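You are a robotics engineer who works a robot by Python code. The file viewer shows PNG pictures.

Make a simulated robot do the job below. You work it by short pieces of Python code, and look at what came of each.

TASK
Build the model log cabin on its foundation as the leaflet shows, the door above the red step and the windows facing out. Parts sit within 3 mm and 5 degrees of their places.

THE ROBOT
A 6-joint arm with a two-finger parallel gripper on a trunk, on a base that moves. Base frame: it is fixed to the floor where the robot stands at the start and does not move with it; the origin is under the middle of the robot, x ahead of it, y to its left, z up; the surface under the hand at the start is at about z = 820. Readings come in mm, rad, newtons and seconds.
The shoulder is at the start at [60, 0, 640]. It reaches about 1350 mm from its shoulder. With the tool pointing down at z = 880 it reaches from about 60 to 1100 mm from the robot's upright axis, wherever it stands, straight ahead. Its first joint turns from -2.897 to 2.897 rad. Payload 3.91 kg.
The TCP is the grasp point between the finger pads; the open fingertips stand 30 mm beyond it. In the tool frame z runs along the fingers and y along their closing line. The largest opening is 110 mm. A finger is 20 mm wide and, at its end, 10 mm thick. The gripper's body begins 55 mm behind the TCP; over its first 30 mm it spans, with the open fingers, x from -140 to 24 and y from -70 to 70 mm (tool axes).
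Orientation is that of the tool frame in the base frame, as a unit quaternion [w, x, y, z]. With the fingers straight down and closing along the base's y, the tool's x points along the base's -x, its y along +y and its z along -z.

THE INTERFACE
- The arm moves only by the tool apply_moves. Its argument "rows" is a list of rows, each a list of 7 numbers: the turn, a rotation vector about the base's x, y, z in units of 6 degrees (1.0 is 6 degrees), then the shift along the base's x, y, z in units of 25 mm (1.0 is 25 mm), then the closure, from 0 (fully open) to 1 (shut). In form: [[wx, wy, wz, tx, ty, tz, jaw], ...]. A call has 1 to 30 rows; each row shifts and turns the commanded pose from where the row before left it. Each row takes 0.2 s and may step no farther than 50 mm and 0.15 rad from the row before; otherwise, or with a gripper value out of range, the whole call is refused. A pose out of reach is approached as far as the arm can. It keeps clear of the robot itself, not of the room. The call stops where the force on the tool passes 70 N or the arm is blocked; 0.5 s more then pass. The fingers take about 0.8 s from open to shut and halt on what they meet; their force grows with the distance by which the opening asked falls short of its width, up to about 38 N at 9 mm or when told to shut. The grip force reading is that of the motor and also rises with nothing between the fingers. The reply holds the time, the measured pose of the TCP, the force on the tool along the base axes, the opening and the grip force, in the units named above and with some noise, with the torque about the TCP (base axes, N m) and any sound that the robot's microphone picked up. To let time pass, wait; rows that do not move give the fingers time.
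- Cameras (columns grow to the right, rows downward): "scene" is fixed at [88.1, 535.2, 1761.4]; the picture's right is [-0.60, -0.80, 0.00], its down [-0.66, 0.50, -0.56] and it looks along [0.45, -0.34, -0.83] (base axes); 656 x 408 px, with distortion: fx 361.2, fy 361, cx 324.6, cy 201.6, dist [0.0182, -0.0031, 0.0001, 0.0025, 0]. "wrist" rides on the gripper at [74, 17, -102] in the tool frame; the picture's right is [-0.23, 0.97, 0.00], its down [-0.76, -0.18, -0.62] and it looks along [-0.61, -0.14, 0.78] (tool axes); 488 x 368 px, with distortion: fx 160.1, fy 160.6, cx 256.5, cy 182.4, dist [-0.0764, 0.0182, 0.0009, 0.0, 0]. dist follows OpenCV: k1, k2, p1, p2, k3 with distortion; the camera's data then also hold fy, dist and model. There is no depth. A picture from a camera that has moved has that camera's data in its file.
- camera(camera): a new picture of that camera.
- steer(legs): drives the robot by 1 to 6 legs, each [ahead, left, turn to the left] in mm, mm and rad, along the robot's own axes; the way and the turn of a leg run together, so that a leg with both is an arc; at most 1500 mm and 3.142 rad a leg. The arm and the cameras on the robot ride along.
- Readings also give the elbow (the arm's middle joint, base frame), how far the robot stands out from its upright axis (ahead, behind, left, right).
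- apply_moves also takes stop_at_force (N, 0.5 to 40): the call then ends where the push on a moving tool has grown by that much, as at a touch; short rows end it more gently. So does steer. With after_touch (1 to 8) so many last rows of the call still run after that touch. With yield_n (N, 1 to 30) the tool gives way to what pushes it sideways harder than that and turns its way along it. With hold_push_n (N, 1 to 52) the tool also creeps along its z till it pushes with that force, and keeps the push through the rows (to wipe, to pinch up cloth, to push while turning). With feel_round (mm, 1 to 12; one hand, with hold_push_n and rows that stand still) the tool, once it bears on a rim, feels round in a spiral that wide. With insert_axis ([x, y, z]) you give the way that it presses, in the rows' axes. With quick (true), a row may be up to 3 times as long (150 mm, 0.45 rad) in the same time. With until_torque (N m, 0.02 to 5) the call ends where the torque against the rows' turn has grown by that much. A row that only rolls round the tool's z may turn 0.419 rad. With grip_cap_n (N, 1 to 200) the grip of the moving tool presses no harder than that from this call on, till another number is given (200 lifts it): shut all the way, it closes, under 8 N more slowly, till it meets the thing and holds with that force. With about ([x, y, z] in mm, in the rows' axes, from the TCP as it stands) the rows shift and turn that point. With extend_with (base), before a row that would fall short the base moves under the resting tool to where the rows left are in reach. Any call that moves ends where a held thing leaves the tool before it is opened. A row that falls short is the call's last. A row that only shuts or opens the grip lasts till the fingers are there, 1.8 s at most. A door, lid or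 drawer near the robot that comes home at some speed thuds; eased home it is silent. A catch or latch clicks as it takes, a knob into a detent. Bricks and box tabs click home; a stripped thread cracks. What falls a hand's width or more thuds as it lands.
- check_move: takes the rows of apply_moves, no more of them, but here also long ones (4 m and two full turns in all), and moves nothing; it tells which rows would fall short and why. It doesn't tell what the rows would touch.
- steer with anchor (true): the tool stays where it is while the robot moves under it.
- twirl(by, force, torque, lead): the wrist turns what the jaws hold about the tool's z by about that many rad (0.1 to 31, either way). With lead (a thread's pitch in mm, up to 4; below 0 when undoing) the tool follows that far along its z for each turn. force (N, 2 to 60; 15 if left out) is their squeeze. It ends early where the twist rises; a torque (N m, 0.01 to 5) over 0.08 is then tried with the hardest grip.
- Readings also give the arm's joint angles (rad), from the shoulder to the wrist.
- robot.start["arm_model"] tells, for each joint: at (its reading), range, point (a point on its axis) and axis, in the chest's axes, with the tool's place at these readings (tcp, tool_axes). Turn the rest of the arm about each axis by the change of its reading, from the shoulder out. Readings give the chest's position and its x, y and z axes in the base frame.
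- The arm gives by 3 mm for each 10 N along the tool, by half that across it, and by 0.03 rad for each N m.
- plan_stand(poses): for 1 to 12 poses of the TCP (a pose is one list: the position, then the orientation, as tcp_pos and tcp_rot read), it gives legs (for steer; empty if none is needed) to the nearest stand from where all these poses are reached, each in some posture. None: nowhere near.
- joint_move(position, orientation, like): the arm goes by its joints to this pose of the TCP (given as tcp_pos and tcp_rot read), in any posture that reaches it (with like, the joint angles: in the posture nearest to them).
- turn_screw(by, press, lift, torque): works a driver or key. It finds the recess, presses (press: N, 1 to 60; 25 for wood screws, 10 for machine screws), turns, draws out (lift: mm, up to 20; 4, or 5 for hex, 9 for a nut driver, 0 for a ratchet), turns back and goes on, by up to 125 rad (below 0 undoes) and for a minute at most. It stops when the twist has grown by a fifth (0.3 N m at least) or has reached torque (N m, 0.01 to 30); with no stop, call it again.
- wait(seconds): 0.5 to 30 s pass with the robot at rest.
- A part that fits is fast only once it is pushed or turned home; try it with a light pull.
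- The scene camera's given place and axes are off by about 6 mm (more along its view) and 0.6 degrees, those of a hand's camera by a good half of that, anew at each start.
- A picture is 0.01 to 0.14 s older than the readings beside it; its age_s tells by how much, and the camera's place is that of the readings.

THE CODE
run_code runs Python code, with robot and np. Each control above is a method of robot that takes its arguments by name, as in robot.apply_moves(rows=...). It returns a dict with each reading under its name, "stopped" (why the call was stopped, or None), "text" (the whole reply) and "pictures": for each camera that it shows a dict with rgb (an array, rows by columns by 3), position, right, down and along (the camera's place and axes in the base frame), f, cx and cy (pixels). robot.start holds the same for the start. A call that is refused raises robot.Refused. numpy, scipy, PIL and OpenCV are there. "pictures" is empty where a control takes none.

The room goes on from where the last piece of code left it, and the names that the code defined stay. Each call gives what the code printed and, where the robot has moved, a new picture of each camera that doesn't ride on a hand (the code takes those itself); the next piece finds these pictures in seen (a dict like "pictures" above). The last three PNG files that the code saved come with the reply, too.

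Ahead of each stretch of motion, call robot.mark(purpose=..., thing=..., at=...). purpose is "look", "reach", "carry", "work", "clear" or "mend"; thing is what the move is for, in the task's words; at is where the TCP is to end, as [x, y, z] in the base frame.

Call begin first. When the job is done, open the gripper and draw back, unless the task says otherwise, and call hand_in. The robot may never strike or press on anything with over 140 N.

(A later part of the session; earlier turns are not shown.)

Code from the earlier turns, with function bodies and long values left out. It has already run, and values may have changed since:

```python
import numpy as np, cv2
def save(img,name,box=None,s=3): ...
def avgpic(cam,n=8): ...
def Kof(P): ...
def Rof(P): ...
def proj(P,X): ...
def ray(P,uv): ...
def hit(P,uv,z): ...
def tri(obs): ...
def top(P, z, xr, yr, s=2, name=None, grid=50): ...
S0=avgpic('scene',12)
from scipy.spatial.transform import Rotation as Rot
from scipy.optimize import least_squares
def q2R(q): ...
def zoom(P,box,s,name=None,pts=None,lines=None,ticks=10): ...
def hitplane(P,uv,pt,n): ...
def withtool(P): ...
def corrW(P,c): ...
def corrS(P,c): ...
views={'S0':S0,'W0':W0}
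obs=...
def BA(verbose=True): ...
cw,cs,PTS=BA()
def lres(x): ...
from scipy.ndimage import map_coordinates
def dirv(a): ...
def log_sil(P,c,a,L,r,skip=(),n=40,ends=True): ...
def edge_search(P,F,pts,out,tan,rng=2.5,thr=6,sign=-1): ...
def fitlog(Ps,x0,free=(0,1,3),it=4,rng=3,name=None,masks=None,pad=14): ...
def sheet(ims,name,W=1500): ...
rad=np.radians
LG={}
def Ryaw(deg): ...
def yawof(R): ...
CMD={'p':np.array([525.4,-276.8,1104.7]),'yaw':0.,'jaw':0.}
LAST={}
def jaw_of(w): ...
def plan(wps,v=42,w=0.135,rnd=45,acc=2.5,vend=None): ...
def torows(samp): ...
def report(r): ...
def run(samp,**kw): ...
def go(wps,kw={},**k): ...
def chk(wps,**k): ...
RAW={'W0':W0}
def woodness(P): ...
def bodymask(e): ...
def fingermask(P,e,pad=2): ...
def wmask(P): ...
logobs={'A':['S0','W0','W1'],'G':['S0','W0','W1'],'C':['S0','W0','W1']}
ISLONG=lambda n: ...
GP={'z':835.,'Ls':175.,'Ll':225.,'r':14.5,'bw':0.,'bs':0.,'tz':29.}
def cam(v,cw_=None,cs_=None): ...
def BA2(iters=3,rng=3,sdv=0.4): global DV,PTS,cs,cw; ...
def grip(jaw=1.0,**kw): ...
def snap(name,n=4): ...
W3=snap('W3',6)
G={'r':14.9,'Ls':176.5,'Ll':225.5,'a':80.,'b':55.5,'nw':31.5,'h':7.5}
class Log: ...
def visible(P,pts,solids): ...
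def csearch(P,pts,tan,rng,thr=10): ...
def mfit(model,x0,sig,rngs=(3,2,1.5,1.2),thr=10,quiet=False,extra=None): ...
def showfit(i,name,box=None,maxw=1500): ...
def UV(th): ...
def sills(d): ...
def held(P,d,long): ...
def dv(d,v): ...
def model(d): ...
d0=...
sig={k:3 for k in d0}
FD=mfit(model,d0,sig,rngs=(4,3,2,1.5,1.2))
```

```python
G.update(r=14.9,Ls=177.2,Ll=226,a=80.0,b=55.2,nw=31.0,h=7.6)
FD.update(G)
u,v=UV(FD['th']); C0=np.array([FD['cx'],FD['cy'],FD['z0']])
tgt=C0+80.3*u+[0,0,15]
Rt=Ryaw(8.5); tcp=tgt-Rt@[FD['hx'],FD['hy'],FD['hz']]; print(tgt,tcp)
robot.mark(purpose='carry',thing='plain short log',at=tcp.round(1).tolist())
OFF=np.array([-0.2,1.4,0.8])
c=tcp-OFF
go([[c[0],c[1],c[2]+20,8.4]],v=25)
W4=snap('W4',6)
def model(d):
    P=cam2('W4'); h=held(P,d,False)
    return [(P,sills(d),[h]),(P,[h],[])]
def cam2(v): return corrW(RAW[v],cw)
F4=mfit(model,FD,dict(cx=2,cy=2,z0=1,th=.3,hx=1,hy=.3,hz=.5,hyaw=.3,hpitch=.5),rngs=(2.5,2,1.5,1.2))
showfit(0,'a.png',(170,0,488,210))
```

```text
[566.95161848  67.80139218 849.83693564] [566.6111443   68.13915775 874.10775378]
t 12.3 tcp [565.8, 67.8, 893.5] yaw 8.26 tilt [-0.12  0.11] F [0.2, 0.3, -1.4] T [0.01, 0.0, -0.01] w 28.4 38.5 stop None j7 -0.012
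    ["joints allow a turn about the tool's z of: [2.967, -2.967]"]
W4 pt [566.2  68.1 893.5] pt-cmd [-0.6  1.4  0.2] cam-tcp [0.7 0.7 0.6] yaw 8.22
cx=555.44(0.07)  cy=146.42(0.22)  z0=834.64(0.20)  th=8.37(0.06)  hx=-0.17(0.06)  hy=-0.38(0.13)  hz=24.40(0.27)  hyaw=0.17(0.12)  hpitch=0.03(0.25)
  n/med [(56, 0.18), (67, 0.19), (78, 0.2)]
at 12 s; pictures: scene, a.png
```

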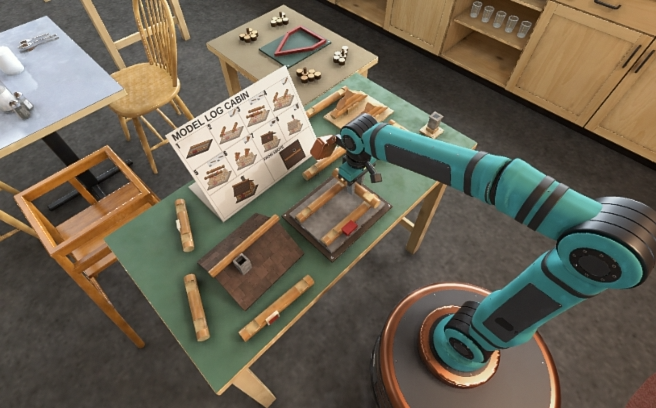

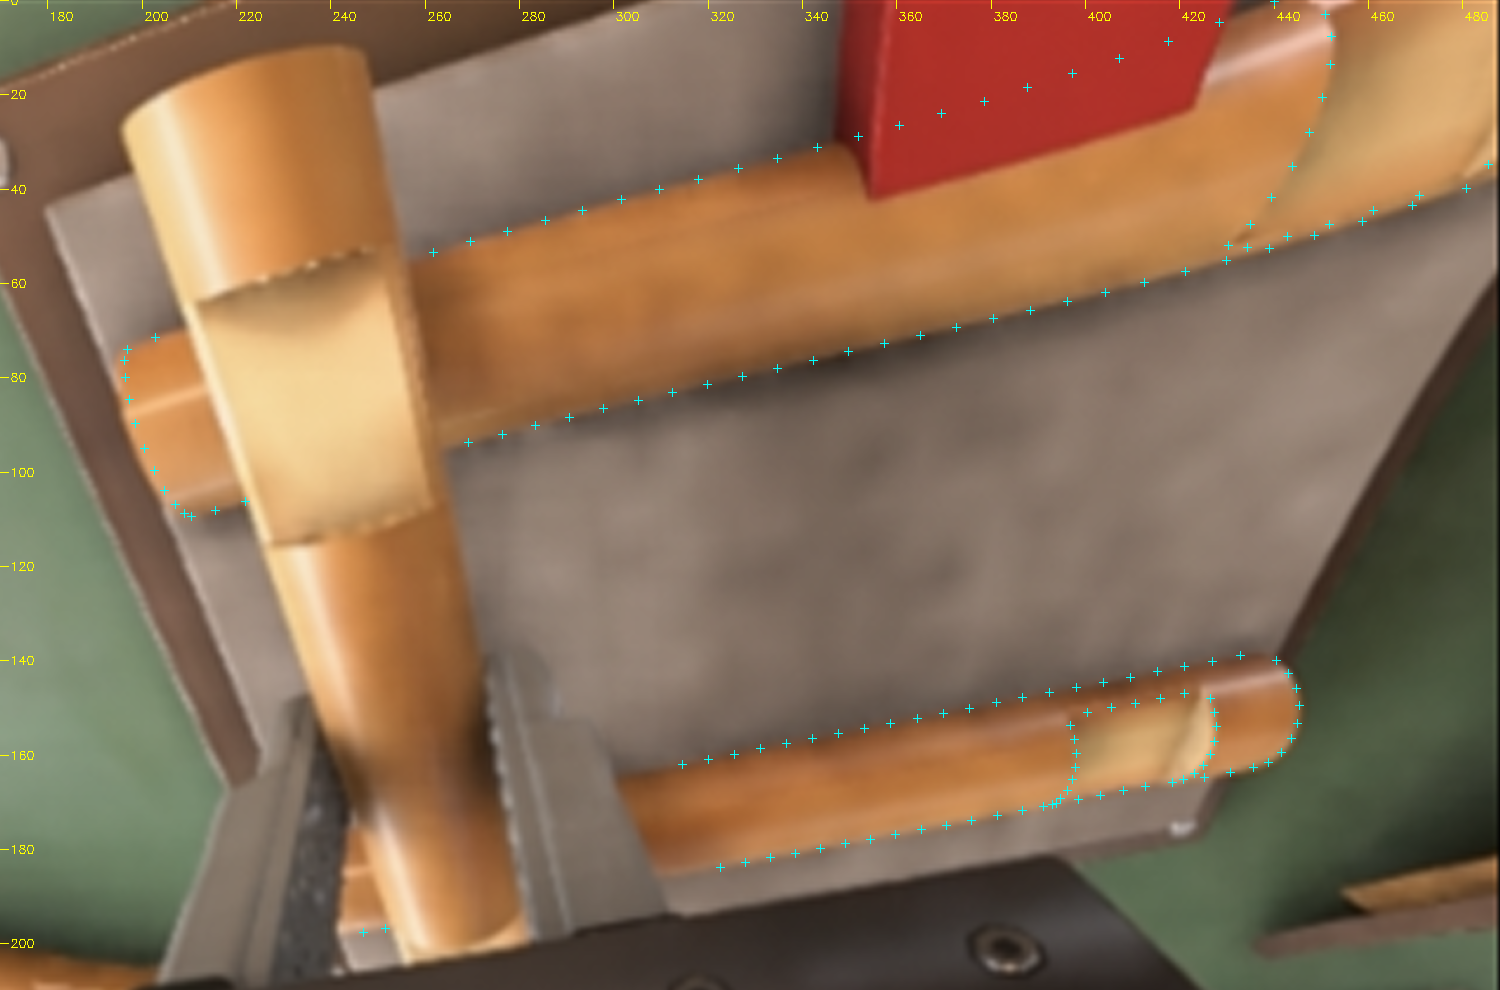

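```python
import time
VV=['W0','W1','W2','W3','W4']
def model(d):
    c=dv(d,'w'); out=[]
    A=Log([d['Ax'],d['Ay'],d['Az']],rad(d['Aa']),False,d); Cc=Log([d['Cx'],d['Cy'],d['Az']],rad(d['Ca']),False,d); Gg=Log([d['Gx'],d['Gy'],d['Az']],rad(d['Ga']),True,d)
    out.append((corrS(S0,dv(d,'s')),sills(d)+[A,Cc,Gg],[]))
    for v in VV:
        P=corrW(RAW[v],c+dv(d,v)); h=held(P,d,False); Pn=corrW(RAW[v],c); hn=held(Pn,d,False)
        if v=='W0': out.append((P,sills(d)+[A,Cc,Gg],[]))
        if v=='W1': out.append((P,[A,Cc,Gg],[]))
        if v=='W2': out.append((P,[A,Cc],[]))
        if v=='W3': out.append((P,sills(d)+[Cc,Gg],[h]))
        if v=='W4': out.append((P,sills(d),[h])); out.append((Pn,[hn],[]))
    return out
d0={**FD,'Cx':LG['C'][0],'Cy':LG['C'][1],'Ca':np.degrees(LG['C'][3]),'Gx':LG['G'][0],'Gy':LG['G'][1],'Ga':np.degrees(LG['G'][3]),'hy':0,'hyaw':0,'hroll':0,'hpitch':0}
sig={k:3 for k in ('cx','cy','th','z0','a','b','nw','Ls','Ll','r','Ax','Ay','Az','Aa','Cx','Cy','Ca','Gx','Gy','Ga','hx','hz')}; sig.update(hy=.15,hyaw=.15,hpitch=.3,h=.5)
for i,k in enumerate('xyzabc'):
    d0['w'+k]=cw[i]; sig['w'+k]=[.5,.5,.3,.003,.003,.003][i]; d0['s'+k]=cs[i]; sig['s'+k]=4 if i<3 else .005
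    for v in VV: d0[v+k]=0; sig[v+k]=.6 if i<3 else .0012
t=time.time(); GD=mfit(model,d0,sig,rngs=(2.5,1.5,1.2)); print(time.time()-t)
print(np.degrees(dv(GD,'w')[3:]),{v:np.degrees(dv(GD,v)[3:]).round(2) for v in VV})
showfit(5,'a.png',(170,0,488,210)); showfit(4,'b.png',(170,0,488,210))
```

```text
cx=554.85(0.53)  cy=145.67(0.52)  th=8.32(0.10)  z0=835.70(0.56)  a=79.97(0.16)  b=54.99(0.11)  nw=30.38(0.10)  Ls=176.44(0.34)  Ll=226.12(0.45)  r=14.84(0.04)  Ax=517.03(0.38)  Ay=-123.13(0.37)  Az=832.03(0.56)  Aa=78.59(0.11)  Cx=658.04(0.48)  Cy=-96.62(0.42)  Ca=73.63(0.15)  Gx=626.52(0.50)  Gy=-251.39(0.47)  Ga=6.41(0.10)  hx=0.74(0.36)  hz=23.68(0.50)  hy=-0.03(0.14)  hyaw=0.13(0.11)  hpitch=0.10(0.23)  h=5.57(0.11)  wx=-8.13(0.37)  sx=-2.70(2.31)  W0x=0.08(0.47)  W1x=0.01(0.37)  W2x=0.25(0.36)  W3x=0.70(0.37)  W4x=-0.04(0.39)  wy=-2.23(0.21)  sy=-0.72(2.00)  W0y=0.35(0.49)  W1y=-0.15(0.37)  W2y=-0.82(0.37)  W3y=0.08(0.40)  W4y=0.40(0.42)  wz=4.42(0.30)  sz=0.41(2.45)  W0z=0.14(0.46)  W1z=-0.13(0.33)  W2z=0.85(0.36)  W3z=-0.62(0.31)  W4z=-0.20(0.36)  wa=-0.00(0.00)  sa=0.00(0.00)  W0a=-0.00(0.00)  W1a=0.00(0.00)  W2a=-0.00(0.00)  W3a=0.00(0.00)  W4a=-0.00(0.00)  wb=0.00(0.00)  sb=-0.00(0.00)  W0b=-0.00(0.00)  W1b=0.00(0.00)  W2b=0.00(0.00)  W3b=0.00(0.00)  W4b=-0.00(0.00)  wc=0.01(0.00)  sc=0.01(0.00)  W0c=0.00(0.00)  W1c=0.00(0.00)  W2c=-0.00(0.00)  W3c=0.00(0.00)  W4c=0.00(0.00)
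  n/med [(130, 0.19), (123, 0.1), (128, 0.11), (112, 0.19), (128, 0.18), (59, 0.12), (58, 0.11), (147, 0.18), (66, 0.11), (148, 0.12), (145, 0.14), (73, 0.19), (99, 0.09), (73, 0.14), (64, 0.19), (87, 0.2), (75, 0.09), (71, 0.22), (91, 0.2), (64, 0.18), (70, 0.1), (73, 0.11)]
50.352354288101196
[-0.01423561  0.23870199  0.37552269] {'W0': array([-0.01, -0.03,  0.  ]), 'W1': array([0.05, 0.02, 0.1 ]), 'W2': array([-0.05,  0.04, -0.09]), 'W3': array([0.06, 0.01, 0.02]), 'W4': array([-0.02, -0.04,  0.02])}
at 12 s; pictures: a.png, b.png
```

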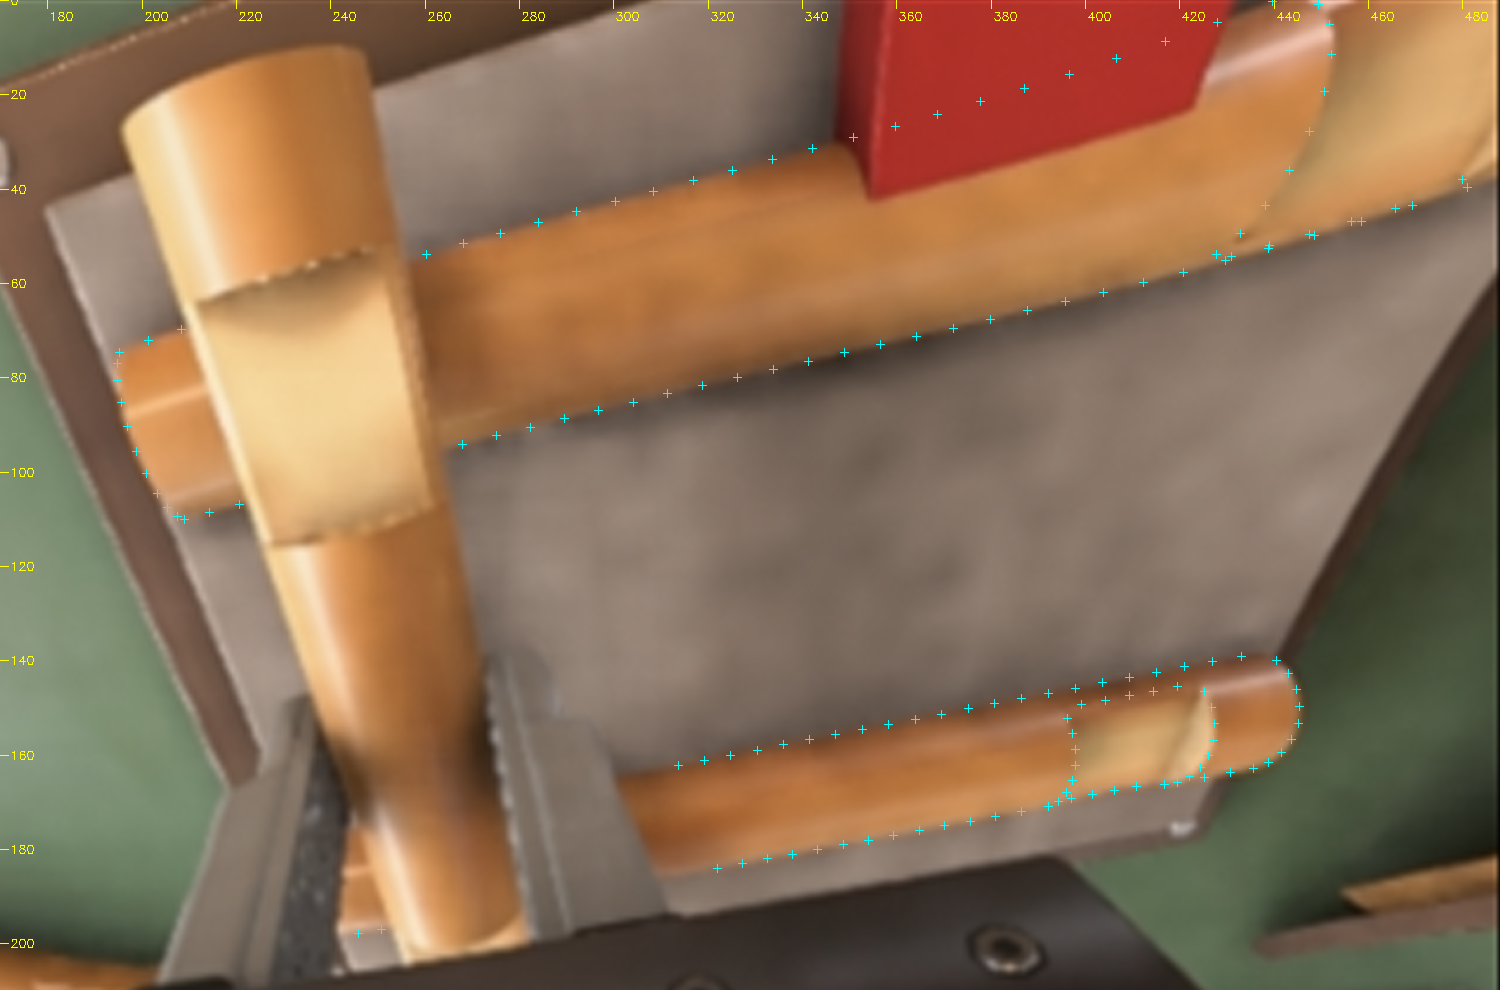

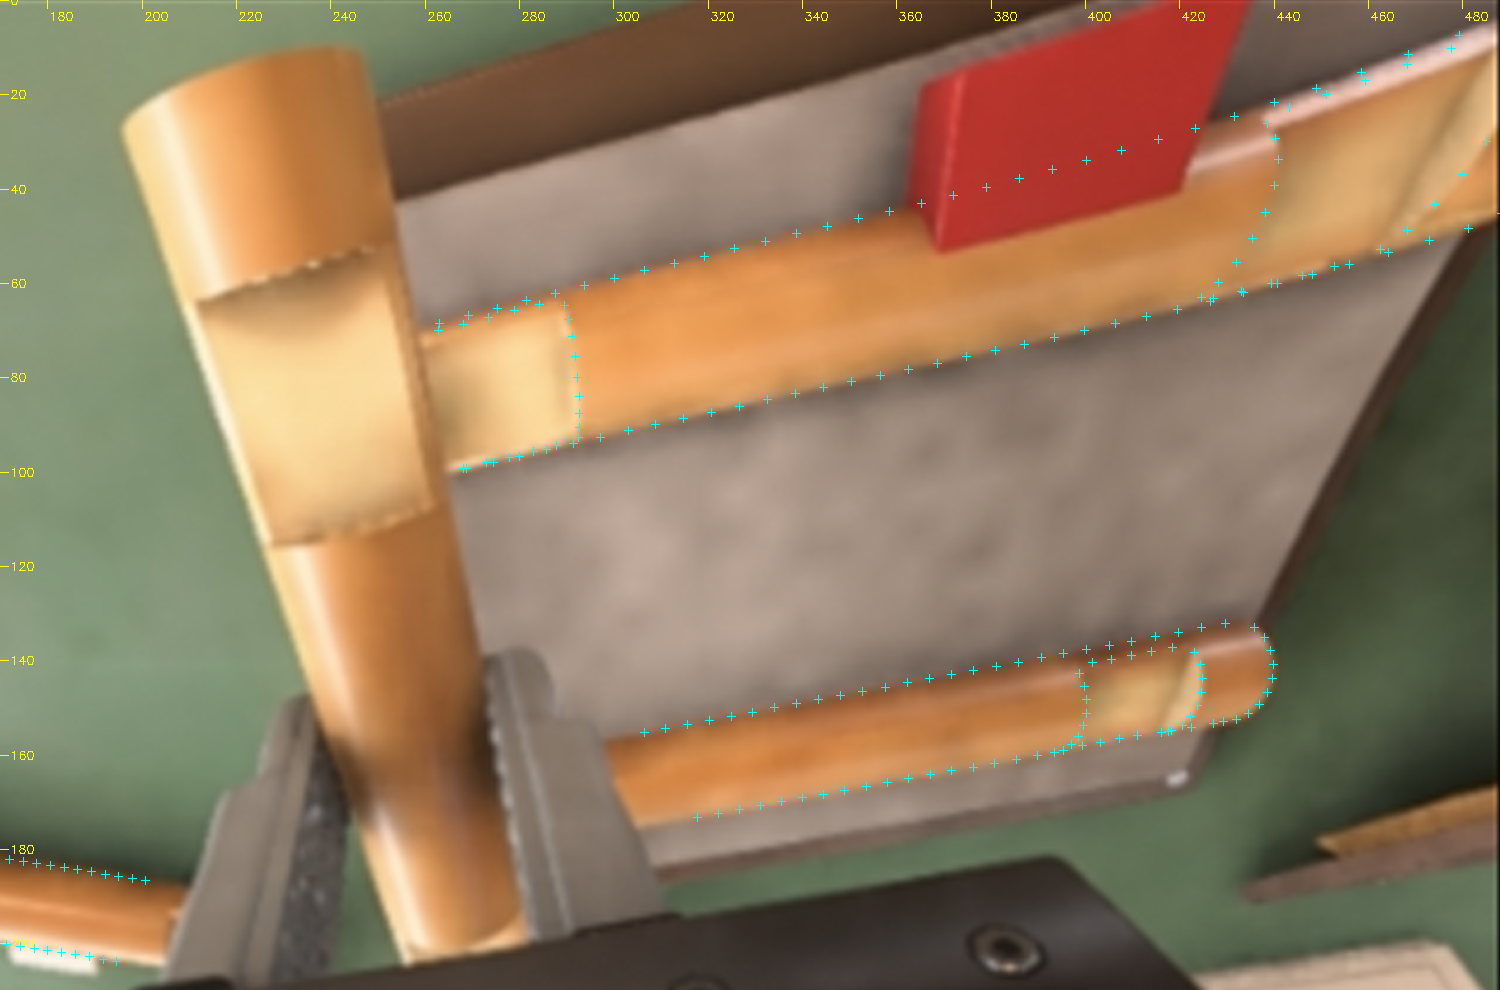

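```python
cw=dv(GD,'w'); cs=dv(GD,'s')
G.update(r=14.85,Ls=176.3,Ll=226.1,a=80.0,b=55.0,nw=30.5,h=7.0)
FD={**G,**{k:GD[k] for k in ('cx','cy','th','z0')}}
u,v=UV(FD['th']); C0=np.array([FD['cx'],FD['cy'],FD['z0']])
P=cam2('W4'); h=held(P,GD,False); h.c=h.c+P['Rt']@dv(GD,'W4')[:3]
tgt=C0+80*u+[0,0,15]; dl=tgt-h.c; print('delta',dl,'yaw',np.degrees(np.arctan2(h.ax[1],h.ax[0])))
def lower(dl,dyaw=0,over=1.5,f=7,pre=9.5):
    p=CMD['p']; y=CMD['yaw']+dyaw; j=CMD['jaw']; e=p+dl
    s=[]; top_=e[2]+pre
    n=max(1,int(np.ceil((p[2]-top_)/5)))
    for i in range(1,n+1):
        t=min(1,i/max(1,n-1)); s.append([p[0]+dl[0]*t,p[1]+dl[1]*t,p[2]+(top_-p[2])*i/n,CMD['yaw']+dyaw*t,j])
    m=int(np.ceil((pre+over)/2.5))
    for z in np.linspace(top_,e[2]-over,m+1)[1:]: s.append([e[0],e[1],z,y,j])
    print('aim cmd',e.round(1)); return run(s,stop_at_force=f)
lower(dl,0.2)
W5=snap('W5',4)
def model(d):
    P=cam2('W5'); h=held(P,d,False)
    return [(P,sills(d),[h]),(P,[h],[])]
HD={'hx':GD['hx'],'hy':0,'hz':GD['hz'],'hyaw':0.1,'hpitch':0}
F5=mfit(model,{**FD,**HD},dict(cx=2,cy=2,z0=1,th=.3,hx=1,hy=.3,hz=1,hyaw=.3,hpitch=.5),rngs=(2.5,2,1.5,1.2))
h=held(W5,F5,False); print('held rel. foundation u,v,z',(np.array([u,v,[0,0,1]])@(h.c-[F5['cx'],F5['cy'],F5['z0']])).round(2))
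showfit(0,'a.png',(130,0,488,210))
```

```text
delta [  1.00260562  -1.9693029  -19.34973853] yaw 8.083160320950547
aim cmd [567.8  64.8 874. ]
t 14.3 tcp [566.6, 66.0, 873.2] yaw 8.6 tilt [0.11 0.12] F [-1.2, -1.2, 2.5] T [0.0, -0.11, -0.07] w 28.4 38.1 stop None j7 -0.023
    ["joints allow a turn about the tool's z of: [2.967, -2.967]"]
W5 pt [567.3  66.7 873.6] pt-cmd [-0.5  2.   1.2] cam-tcp [1.4 1.4 1.4] yaw 8.67
cx=555.21(0.07)  cy=145.67(0.10)  z0=835.46(0.14)  th=8.44(0.05)  hx=0.78(0.06)  hy=-0.09(0.12)  hz=23.64(0.27)  hyaw=0.25(0.11)  hpitch=0.28(0.24)
  n/med [(58, 0.19), (37, 0.09), (71, 0.1)]
held rel. foundation u,v,z [79.91 -0.15 14.53]
at 14 s; pictures: scene, a.png
```

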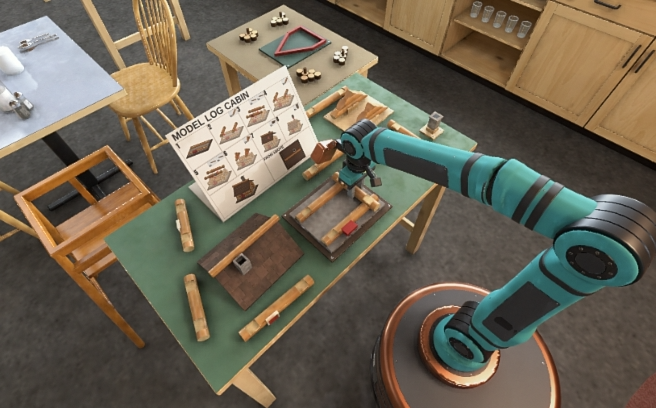

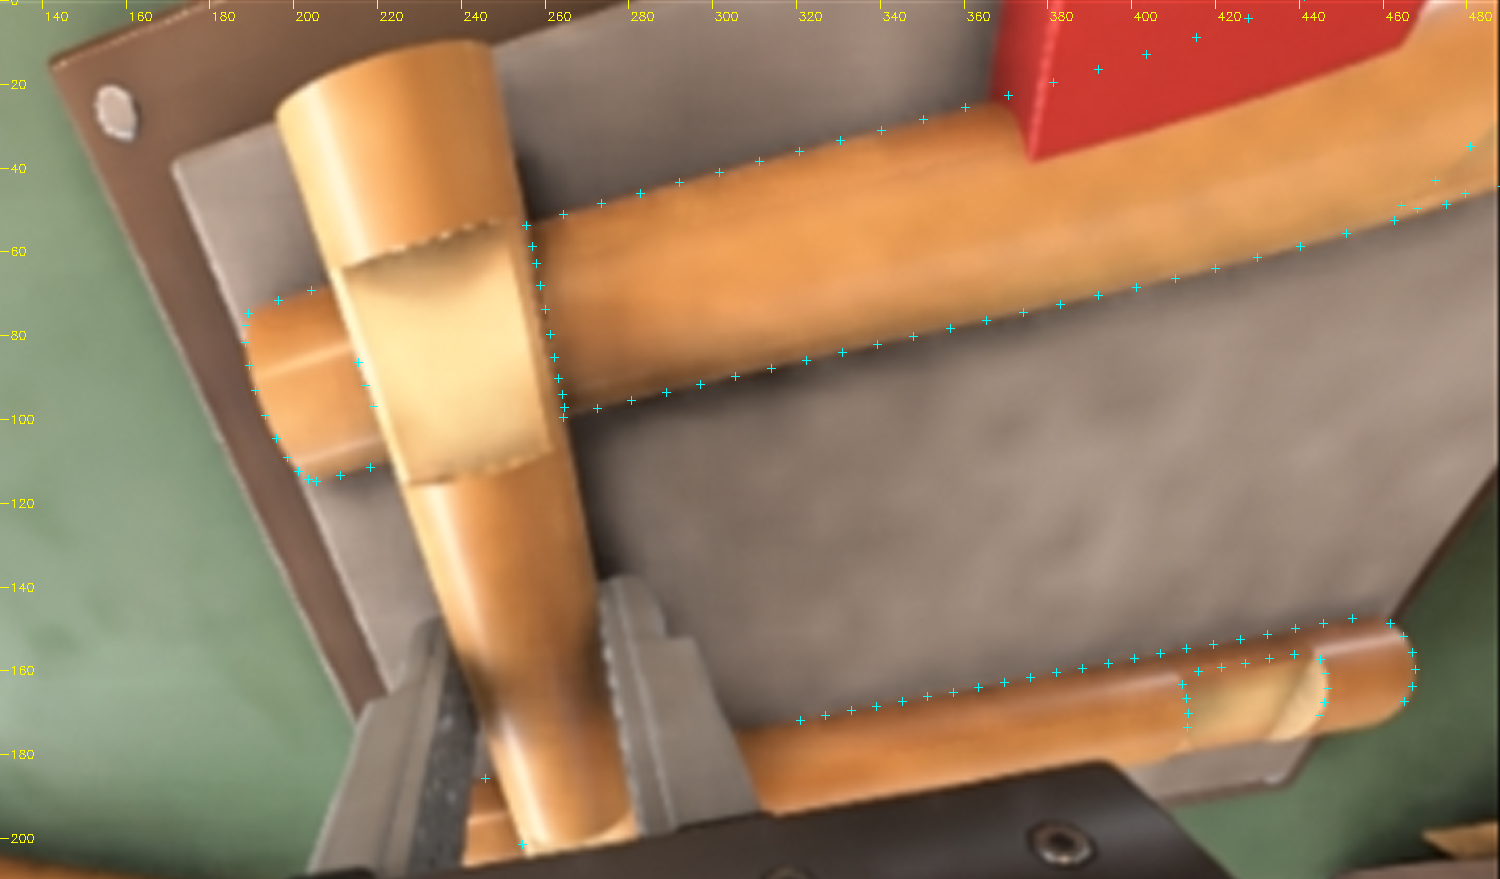

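```python
Sc=corrS(S0,cs); ZT=832.0
def sfit(x,y,ang,long,Ps=None,z=None,rngs=(3,2,1.5,1.2),quiet=False,sz=.01):
    Ps=Ps or [Sc]
    m=lambda d:[(P,[Log([d['x'],d['y'],d['z']],rad(d['ang']),long,up=Rot.from_rotvec(dirv(rad(d['ang']))*rad(d['roll'])).apply([0,0,1]))],[]) for P in Ps]
    return mfit(m,dict(x=x,y=y,z=z or ZT,ang=ang,roll=0),dict(x=5,y=5,z=sz,ang=3,roll=.01),rngs=rngs,quiet=quiet)
LP={}; ims=[]
for n,a in {'B':(540,624,-12,False),'D':(790,545,-16,False),'E':(407,451,-84.5,True),'F':(734,36,-83,True),'H':(968,-120,-82,True)}.items():
    print(n); LP[n]=sfit(*a); ims.append(showfit(0,None,None,480))
LP['C']=dict(x=GD['Cx'],y=GD['Cy'],z=ZT,ang=GD['Ca']); LP['G']=dict(x=GD['Gx'],y=GD['Gy'],z=ZT,ang=GD['Ga'])
sheet(ims,'b.png')
OFF=np.array([-0.5,1.6,0.8])
def release(w=50):
    p=CMD['p']; return [np.r_[p,CMD['yaw'],jaw_of(w)]]
def go2(pre,wps,kw={},**k):
    sv=dict(CMD); CMD['p']=pre[-1][:3].copy(); CMD['yaw']=pre[-1][3]; CMD['jaw']=pre[-1][4]
    s=plan(wps,**k); CMD.update(sv); return run(np.vstack([pre,s]),**kw)
b=LP['B']; p=CMD['p']
robot.mark(purpose='clear',thing='plain short log',at=[567,66,930])
run(release(52))
robot.mark(purpose='reach',thing='second plain short log',at=[b['x'],b['y'],856])
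go([[p[0],p[1],945],[560,300,1005,2],[548,560,1005,-8],[b['x']-OFF[0],b['y']-OFF[1],915,b['ang'],jaw_of(58)]],rnd=70)
W6=snap('W6'); B=sfit(b['x'],b['y'],b['ang'],False,[W6],rngs=(5,3,1.5,1.2),sz=1.5)
showfit(0,'a.png',(0,0,488,240))
```

```text
B
x=537.28(0.22)  y=625.08(0.18)  z=832.00(0.01)  ang=-12.99(0.18)  roll=0.00(0.01)
  n/med [(154, 0.1)]
D
x=788.00(0.29)  y=546.50(0.22)  z=832.00(0.01)  ang=-15.63(0.20)  roll=0.00(0.01)
  n/med [(152, 0.11)]
E
x=408.60(0.21)  y=454.96(0.17)  z=832.00(0.01)  ang=-84.55(0.17)  roll=0.00(0.01)
  n/med [(156, 0.1)]
F
x=733.89(0.32)  y=39.57(0.31)  z=832.00(0.01)  ang=-83.12(0.22)  roll=0.00(0.01)
  n/med [(129, 0.19)]
H
x=969.02(0.41)  y=-117.52(0.51)  z=832.00(0.01)  ang=-82.51(0.32)  roll=0.00(0.01)
  n/med [(102, 0.18)]
t 15.1 tcp [567.1, 65.7, 873.7] yaw 8.6 tilt [-0.01  0.11] F [-0.2, -0.4, -0.4] T [-0.01, -0.01, 0.02] w 52.2 0.2 stop None j7 -0.023
    ['mean force: [0.07, -0.31, 0.88]', "joints allow a turn about the tool's z of: [2.967, -2.967]"]
t 19.6 tcp [535.9, 624.8, 914.8] yaw -12.97 tilt [0. 0.] F [0.3, 0.8, -1.1] T [0.0, 0.01, 0.0] w 57.3 0.1 stop None j7 1.148
    ["joints allow a turn about the tool's z of: [1.745, -4.014]"]
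W6 pt [536.7 625.4 914.6] pt-cmd [-1.   1.9 -0.4] cam-tcp [1.7 1.2 0.1] yaw -12.99
x=534.44(0.08)  y=623.53(0.09)  z=831.58(0.25)  ang=-12.99(0.09)  roll=0.00(0.01)
  n/med [(136, 0.11)]
at 20 s; pictures: scene, b.png, a.png
```

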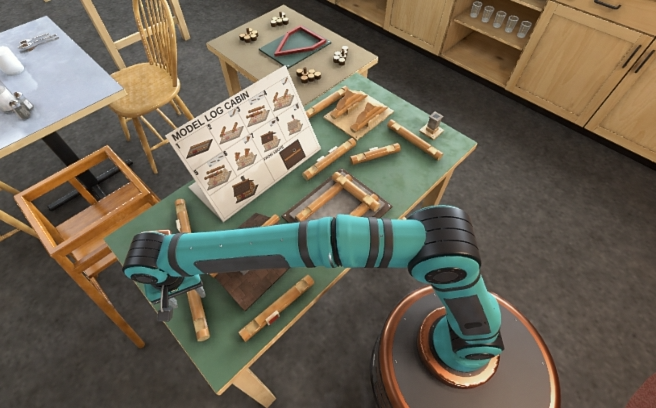

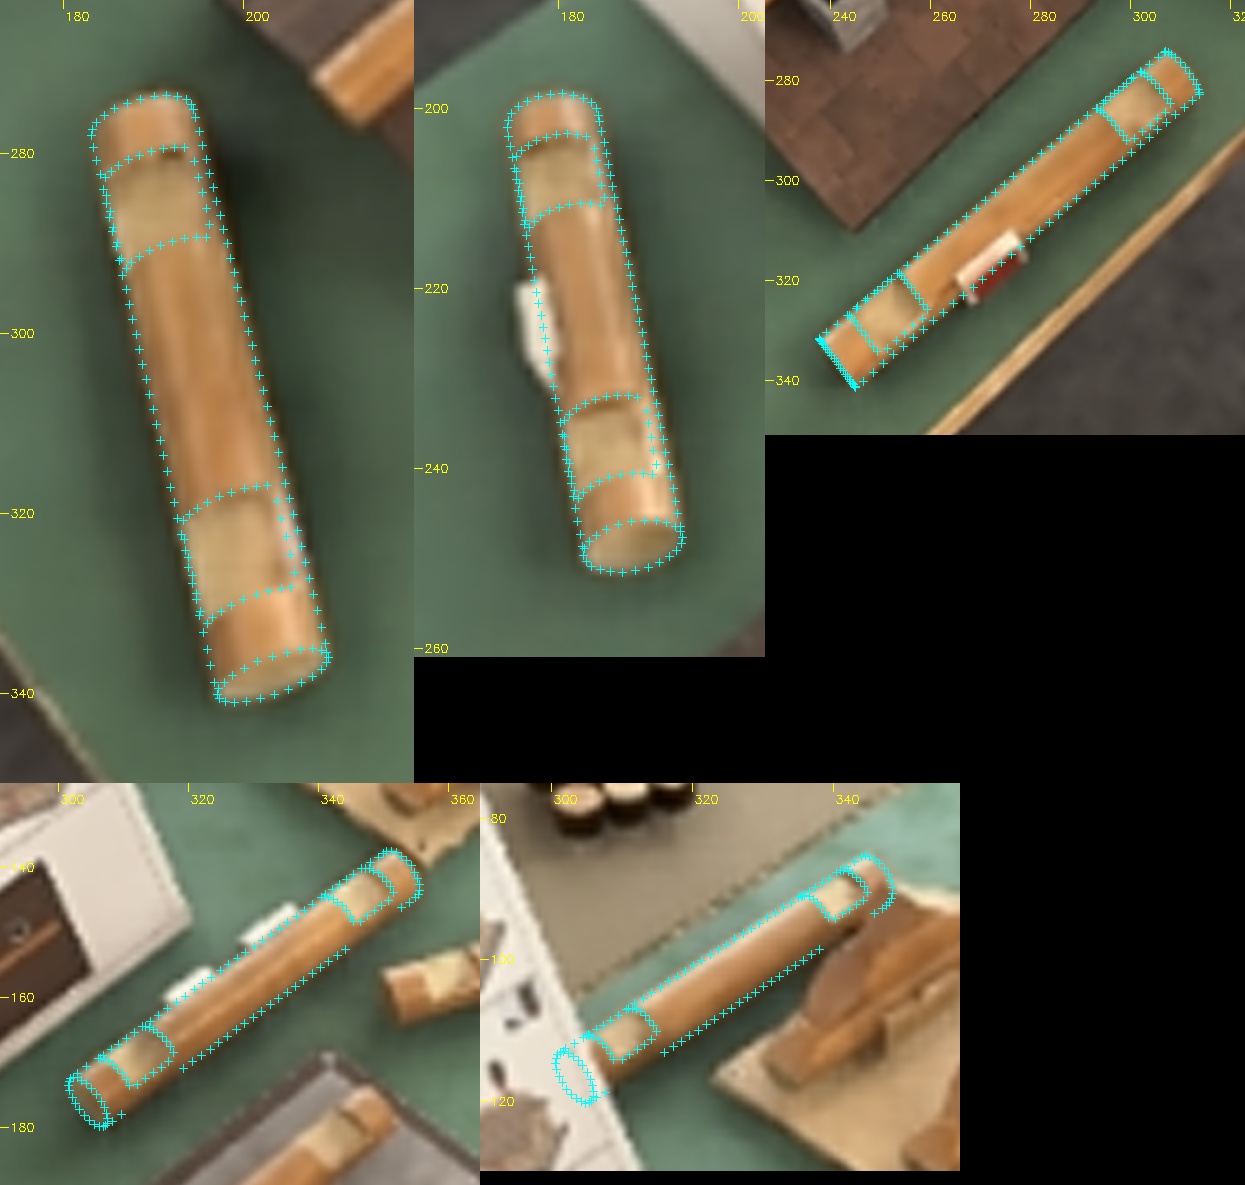

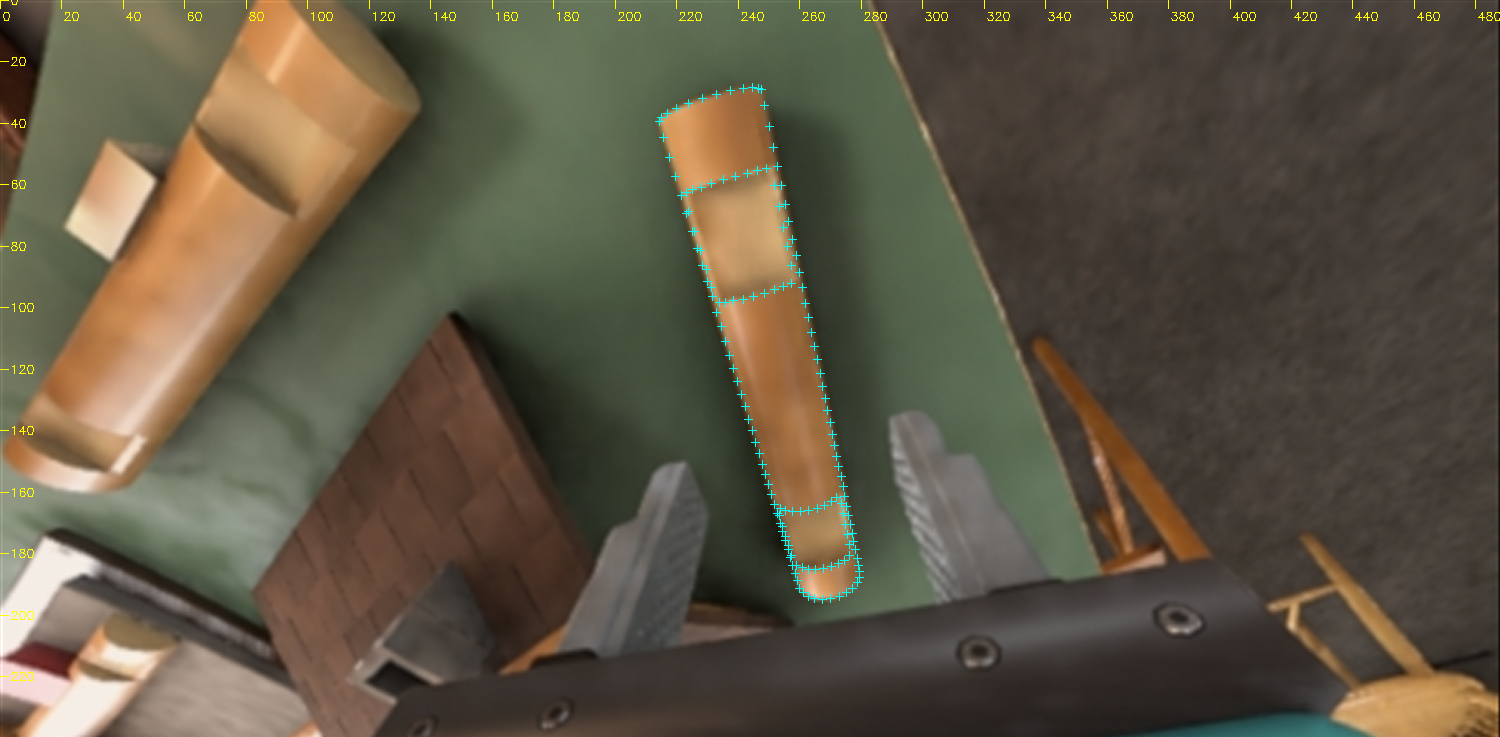

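```python
zoom(Sc,(190,205,315,320),10,'a.png')
zoom(W6,(60,90,280,240),6,'b.png')
for uv in [(132,223),(395,181),(440,224),(120,240)]:
    X=hitplane(W6,uv,W6['pt']+W6['Rt']@[0,0,-55],W6['Rt'][:,2])[0]; print(uv,np.round(W6['Rt'].T@(X-W6['pt']),1))
print(tri([(W6,(147.5,102)),(Sc,(245.5,309.8))])); print(tri([(W6,(82,193)),(Sc,(303.8,253.5))]))
```

```text
(132, 223) [ 24.3 -52.  -55. ]
(395, 181) [ 23.   54.2 -55. ]
(440, 224) [ -9.7  83.9 -55. ]
(120, 240) [ 13.9 -68.8 -55. ]
(array([453.36216596, 527.01829669, 820.43173314]), [array([0.01, 1.41]), array([-0.05,  0.59])])
(array([495.70767835, 311.38793524, 823.66662986]), [array([-0.1 , -0.21]), array([-0.05, -0.13])])
at 20 s; pictures: a.png, b.png
```

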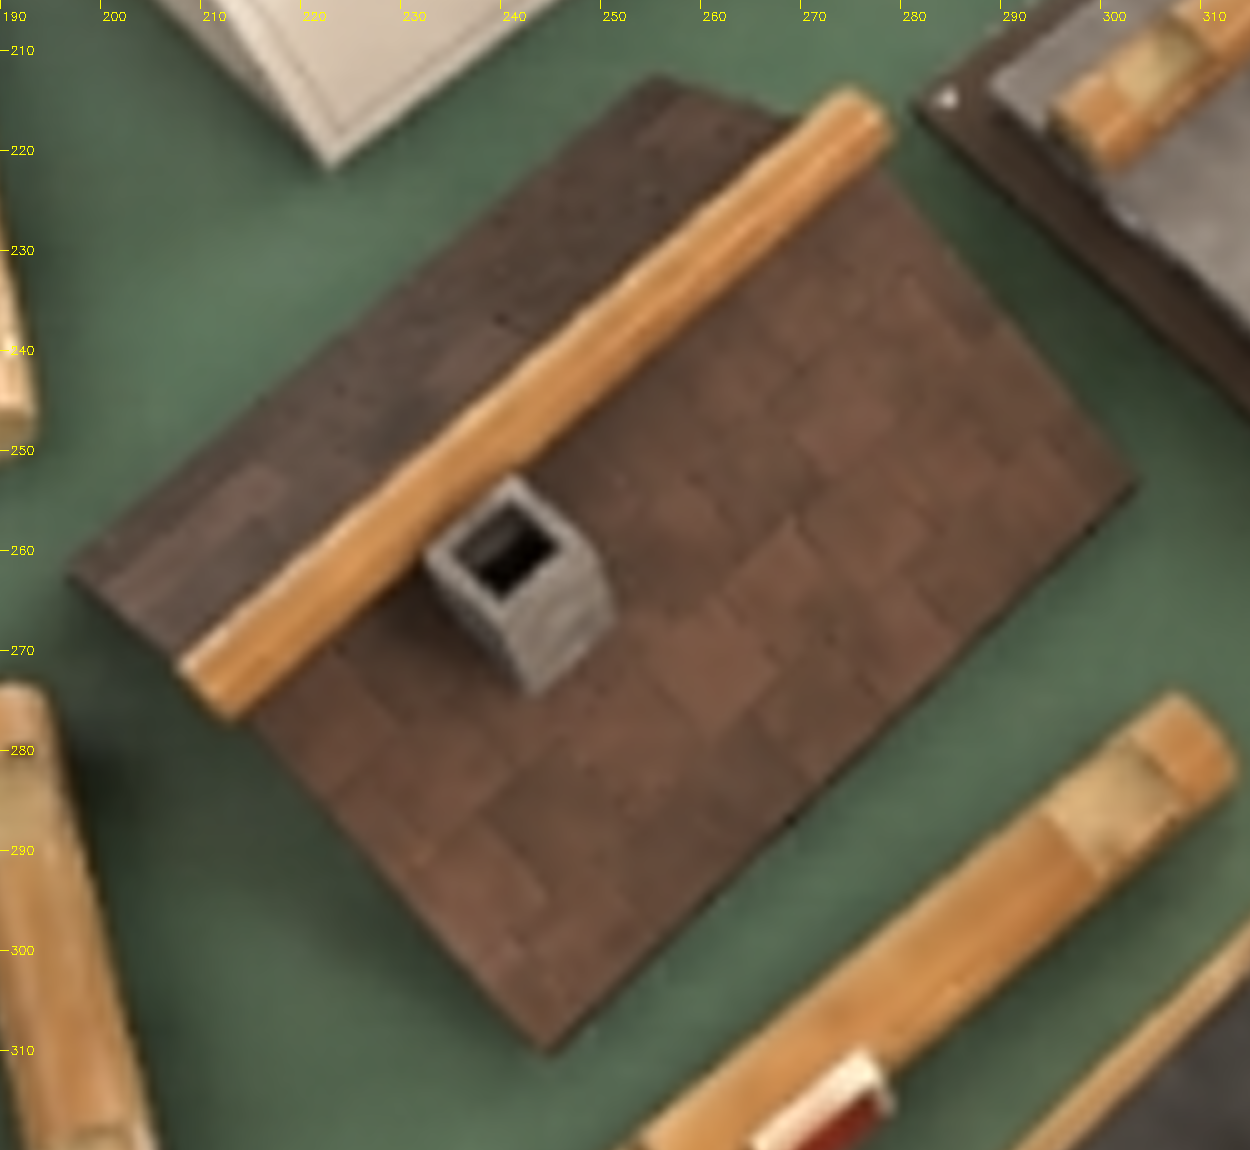

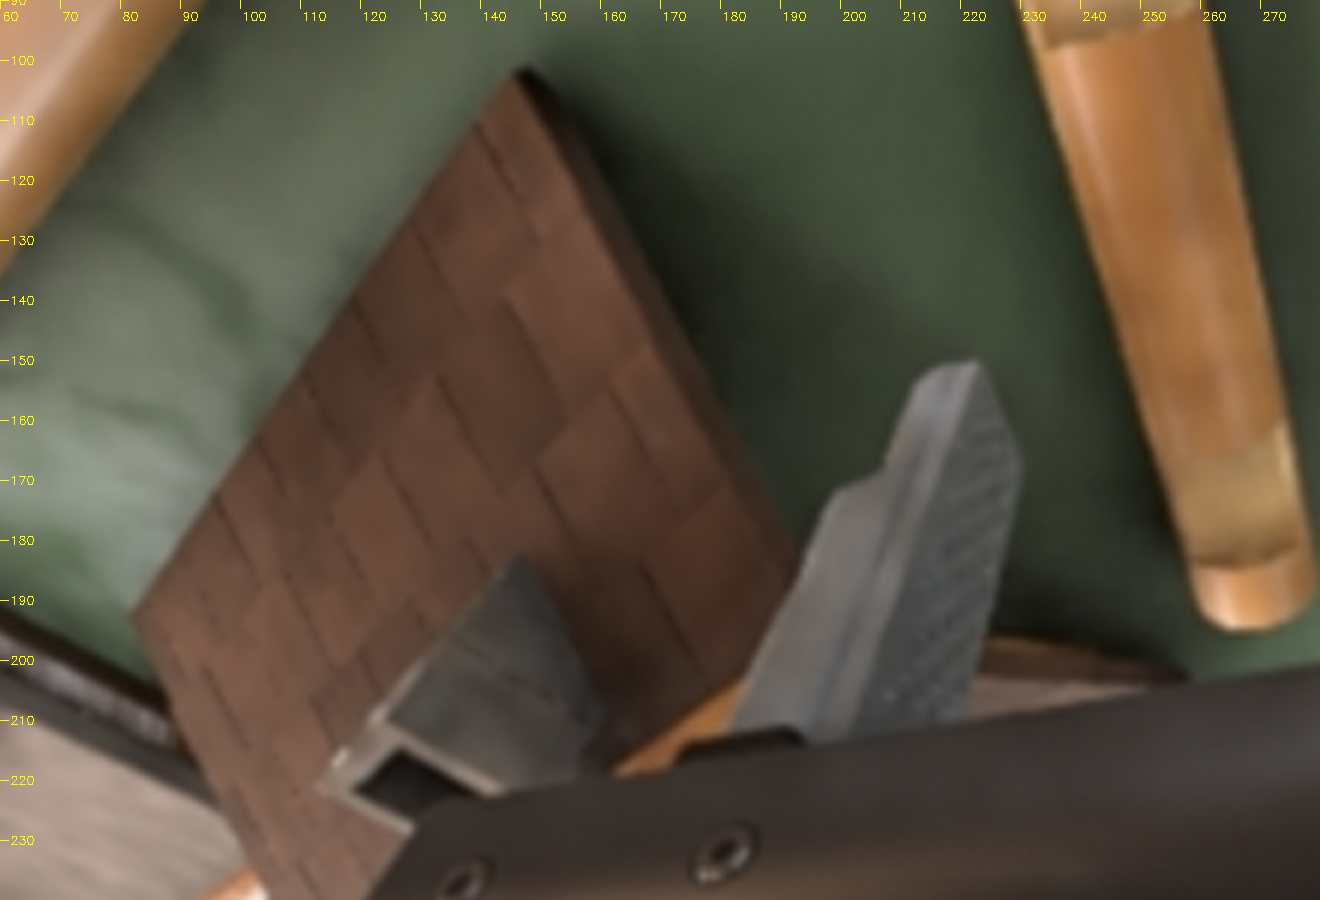

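```python
ev=hit(Sc,[(244.6,310.3),(303.8,253.3),(255.3,212.3),(196.8,262.3)],822); print(ev.round(1))
rc=ev.mean(0); ru=(ev[1]-ev[0]+ev[2]-ev[3]); print(rc,np.linalg.norm(ru)/2,np.linalg.norm(ev[2]-ev[1]+ev[3]-ev[0])/2); ru/=np.linalg.norm(ru); rv=np.cross([0,0,1],ru); print(np.degrees(np.arctan2(rv[1],rv[0])))
rr=hitplane(Sc,[(210.3,274.2),(277,215.6)],rc,rv); print(rr.round(1),(rr-rc)@ru)
Rt=Ryaw(B['ang']); tp=np.array([B['x'],B['y'],856])
for X in (rr[0],rr[0]+rv*10,rr[0]-rv*10): print('ridge end in tool frame',(Rt.T@(X-tp)).round(1))
for a,b_ in [((232.3,260.3),(141,223.5)),((240.2,267.8),(123.5,209.5)),((248.8,259.8),(112.5,221))]: print(tri([(Sc,a),(W6,b_)]))
```

```text
[[454.3 528.7 822. ]
 [496.5 310.7 822. ]
 [701.7 351.1 822. ]
 [655.3 569.7 822. ]]
[576.97096056 440.06031803 822.        ] 222.6889112041062 207.12820782974487
11.479914528322059
[[554.  553.4 905.5]
 [600.4 324.5 906.2]] [-115.65209295  117.96870785]
ridge end in tool frame [-34.8 -64.  -49.5]
ridge end in tool frame [-43.9 -59.8 -49.5]
ridge end in tool frame [-25.7 -68.1 -49.5]
(array([543.49708159, 490.81649677, 916.51486354]), [array([1.01, 1.42]), array([2.18, 3.81])])
(array([520.48845938, 484.5706762 , 909.89689431]), [array([0.2 , 0.35]), array([0.48, 0.95])])
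(array([526.69655636, 455.91414242, 910.12111762]), [array([0.2 , 0.31]), array([0.44, 0.81])])
at 20 s; pictures: none, as the robot has not moved
```

```python
HZ=23.7
def grasp(P,L,along=0.,yaw=None,w=46,hz=HZ,**kw):
    """P: picture at the hover; L: fit in that picture; relative move"""
    yaw=L['ang'] if yaw is None else yaw
    t=np.array([L['x'],L['y'],L['z']+hz])+along*dirv(rad(yaw)); dl=t-P['pt']; dy=yaw-yawof(P['Rt']); dy=(dy+180)%360-180
    e=CMD['p']+dl; print('grasp dl',dl.round(1),round(dy,2))
    s=plan([[e[0],e[1],e[2]+22,CMD['yaw']+dy,jaw_of(w+4)],[e[0],e[1],e[2],CMD['yaw']+dy,jaw_of(w)]],v=25,rnd=12)
    s=np.vstack([s,s[-1],np.r_[s[-1][:4],1.0]])
    return run(s,**kw)
def seat(side,level):
    c=C0+[0,0,15*level]
    return c+{'R':80*u,'L':-80*u,'F':-55*v,'B':55*v}[side]
robot.mark(purpose='reach',thing='second plain short log',at=[B['x'],B['y'],855.5])
grasp(W6,B)
W7=snap('W7')
def hfit(P,long,hx=0,hz=HZ,rngs=(4,2.5,1.5,1.2)):
    return mfit(lambda d:[(P,[held(P,{**G,**d},long)],[])],dict(hx=hx,hy=0,hz=hz,hyaw=.1,hpitch=0,hroll=0),dict(hx=3,hy=.3,hz=1.5,hyaw=.3,hpitch=.7),rngs=rngs)
HD=hfit(W7,False); showfit(0,'b.png',(130,0,350,220),800)
t=seat('L',1); tcp=t-Ryaw(FD['th'])@[HD['hx'],HD['hy'],HD['hz']]; c=tcp-OFF; p=CMD['p']
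robot.mark(purpose='carry',thing='second plain short log',at=tcp.round(1).tolist())
go([[p[0],p[1]+3,985,-12],[c[0],c[1]+20,985,FD['th']],[c[0],c[1],c[2]+22,FD['th']]],rnd=60)
W8=snap('W8')
BUILT=[]  # (side, level)
def built(d):
    u_,v_=UV(d['th']); c=np.array([d['cx'],d['cy'],d['z0']]); out=[]
    for side,lv in BUILT:
        o={'R':80*u_,'L':-80*u_,'F':-55*v_,'B':55*v_}[side]
        out.append(Log(c+o+[0,0,DZ*lv],u_ if side in 'FB' else v_,side in 'FB',d))
    return out
DZ=14.85
BUILT.append(('R',1))
def pfit(P,HD,long,rngs=(3,2,1.5,1.2),minlev=0):
    def model(d):
        h=held(P,d,long); al=sills(d)+built(d); lv=[0,0]+[b[1] for b in BUILT]
        return [(P,[l for l,k in zip(al,lv) if k>=minlev],[h]+[l for l,k in zip(al,lv) if k<minlev]),(P,[h],[])]
    F=mfit(model,{**FD,**HD},dict(cx=1.5,cy=1.5,z0=.8,th=.2,hx=1,hy=.2,hz=.7,hyaw=.2,hpitch=.5),rngs=rngs)
    h=held(P,F,long); u_,v_=UV(F['th']); rel=np.array([u_,v_,[0,0,1]])@(h.c-[F['cx'],F['cy'],F['z0']])
    dy=(F['th']-np.degrees(np.arctan2(h.ax[1],h.ax[0]))+45)%90-45
    print('held rel u,v,z',rel.round(2),'yaw to add',round(dy,2),'slope',round(np.degrees(h.ax[2]),2)); return F,rel,dy
F,rel,dy=pfit(W8,HD,False); showfit(0,'a.png',(0,0,488,240))
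```

```text
grasp dl [ -2.3  -1.9 -59.3] 0.01
t 21.9 tcp [535.1, 621.8, 856.9] yaw -12.97 tilt [-0.25 -0.2 ] F [0.0, -0.9, -0.8] T [-0.03, 0.01, 0.0] w 27.9 37.9 stop None j7 1.147
    ['mean force: [-0.27, 0.09, -0.05]', "joints allow a turn about the tool's z of: [1.745, -4.014]"]
W7 pt [535.1 621.6 856.6] pt-cmd [-0.4  0.   1. ] cam-tcp [ 0.  -0.4 -0. ] yaw -12.93
hx=0.37(0.08)  hy=-0.07(0.14)  hz=24.43(0.54)  hyaw=0.31(0.13)  hpitch=-0.11(0.43)
  n/med [(72, 0.1)]
t 25.8 tcp [542.9, 225.0, 894.2] yaw 8.6 tilt [ 0.01 -0.11] F [-0.1, -0.3, -0.1] T [-0.01, 0.03, -0.01] w 27.9 37.9 stop None j7 0.288
    ["joints allow a turn about the tool's z of: [2.618, -3.142]"]
W8 pt [543.  224.6 894.7] pt-cmd [-1.1  1.2 -1.6] cam-tcp [ 0.2 -0.9  1.5] yaw 8.53
cx=555.22(0.08)  cy=145.53(0.10)  z0=834.76(0.11)  th=8.30(0.05)  hx=0.36(0.06)  hy=-0.12(0.11)  hz=24.71(0.28)  hyaw=0.31(0.11)  hpitch=0.02(0.25)
  n/med [(72, 0.12), (32, 0.11), (85, 0.18), (69, 0.11)]
held rel u,v,z [-79.84  -0.91  35.24] yaw to add 0.07 slope 0.23
at 26 s; pictures: scene, b.png, a.png
```

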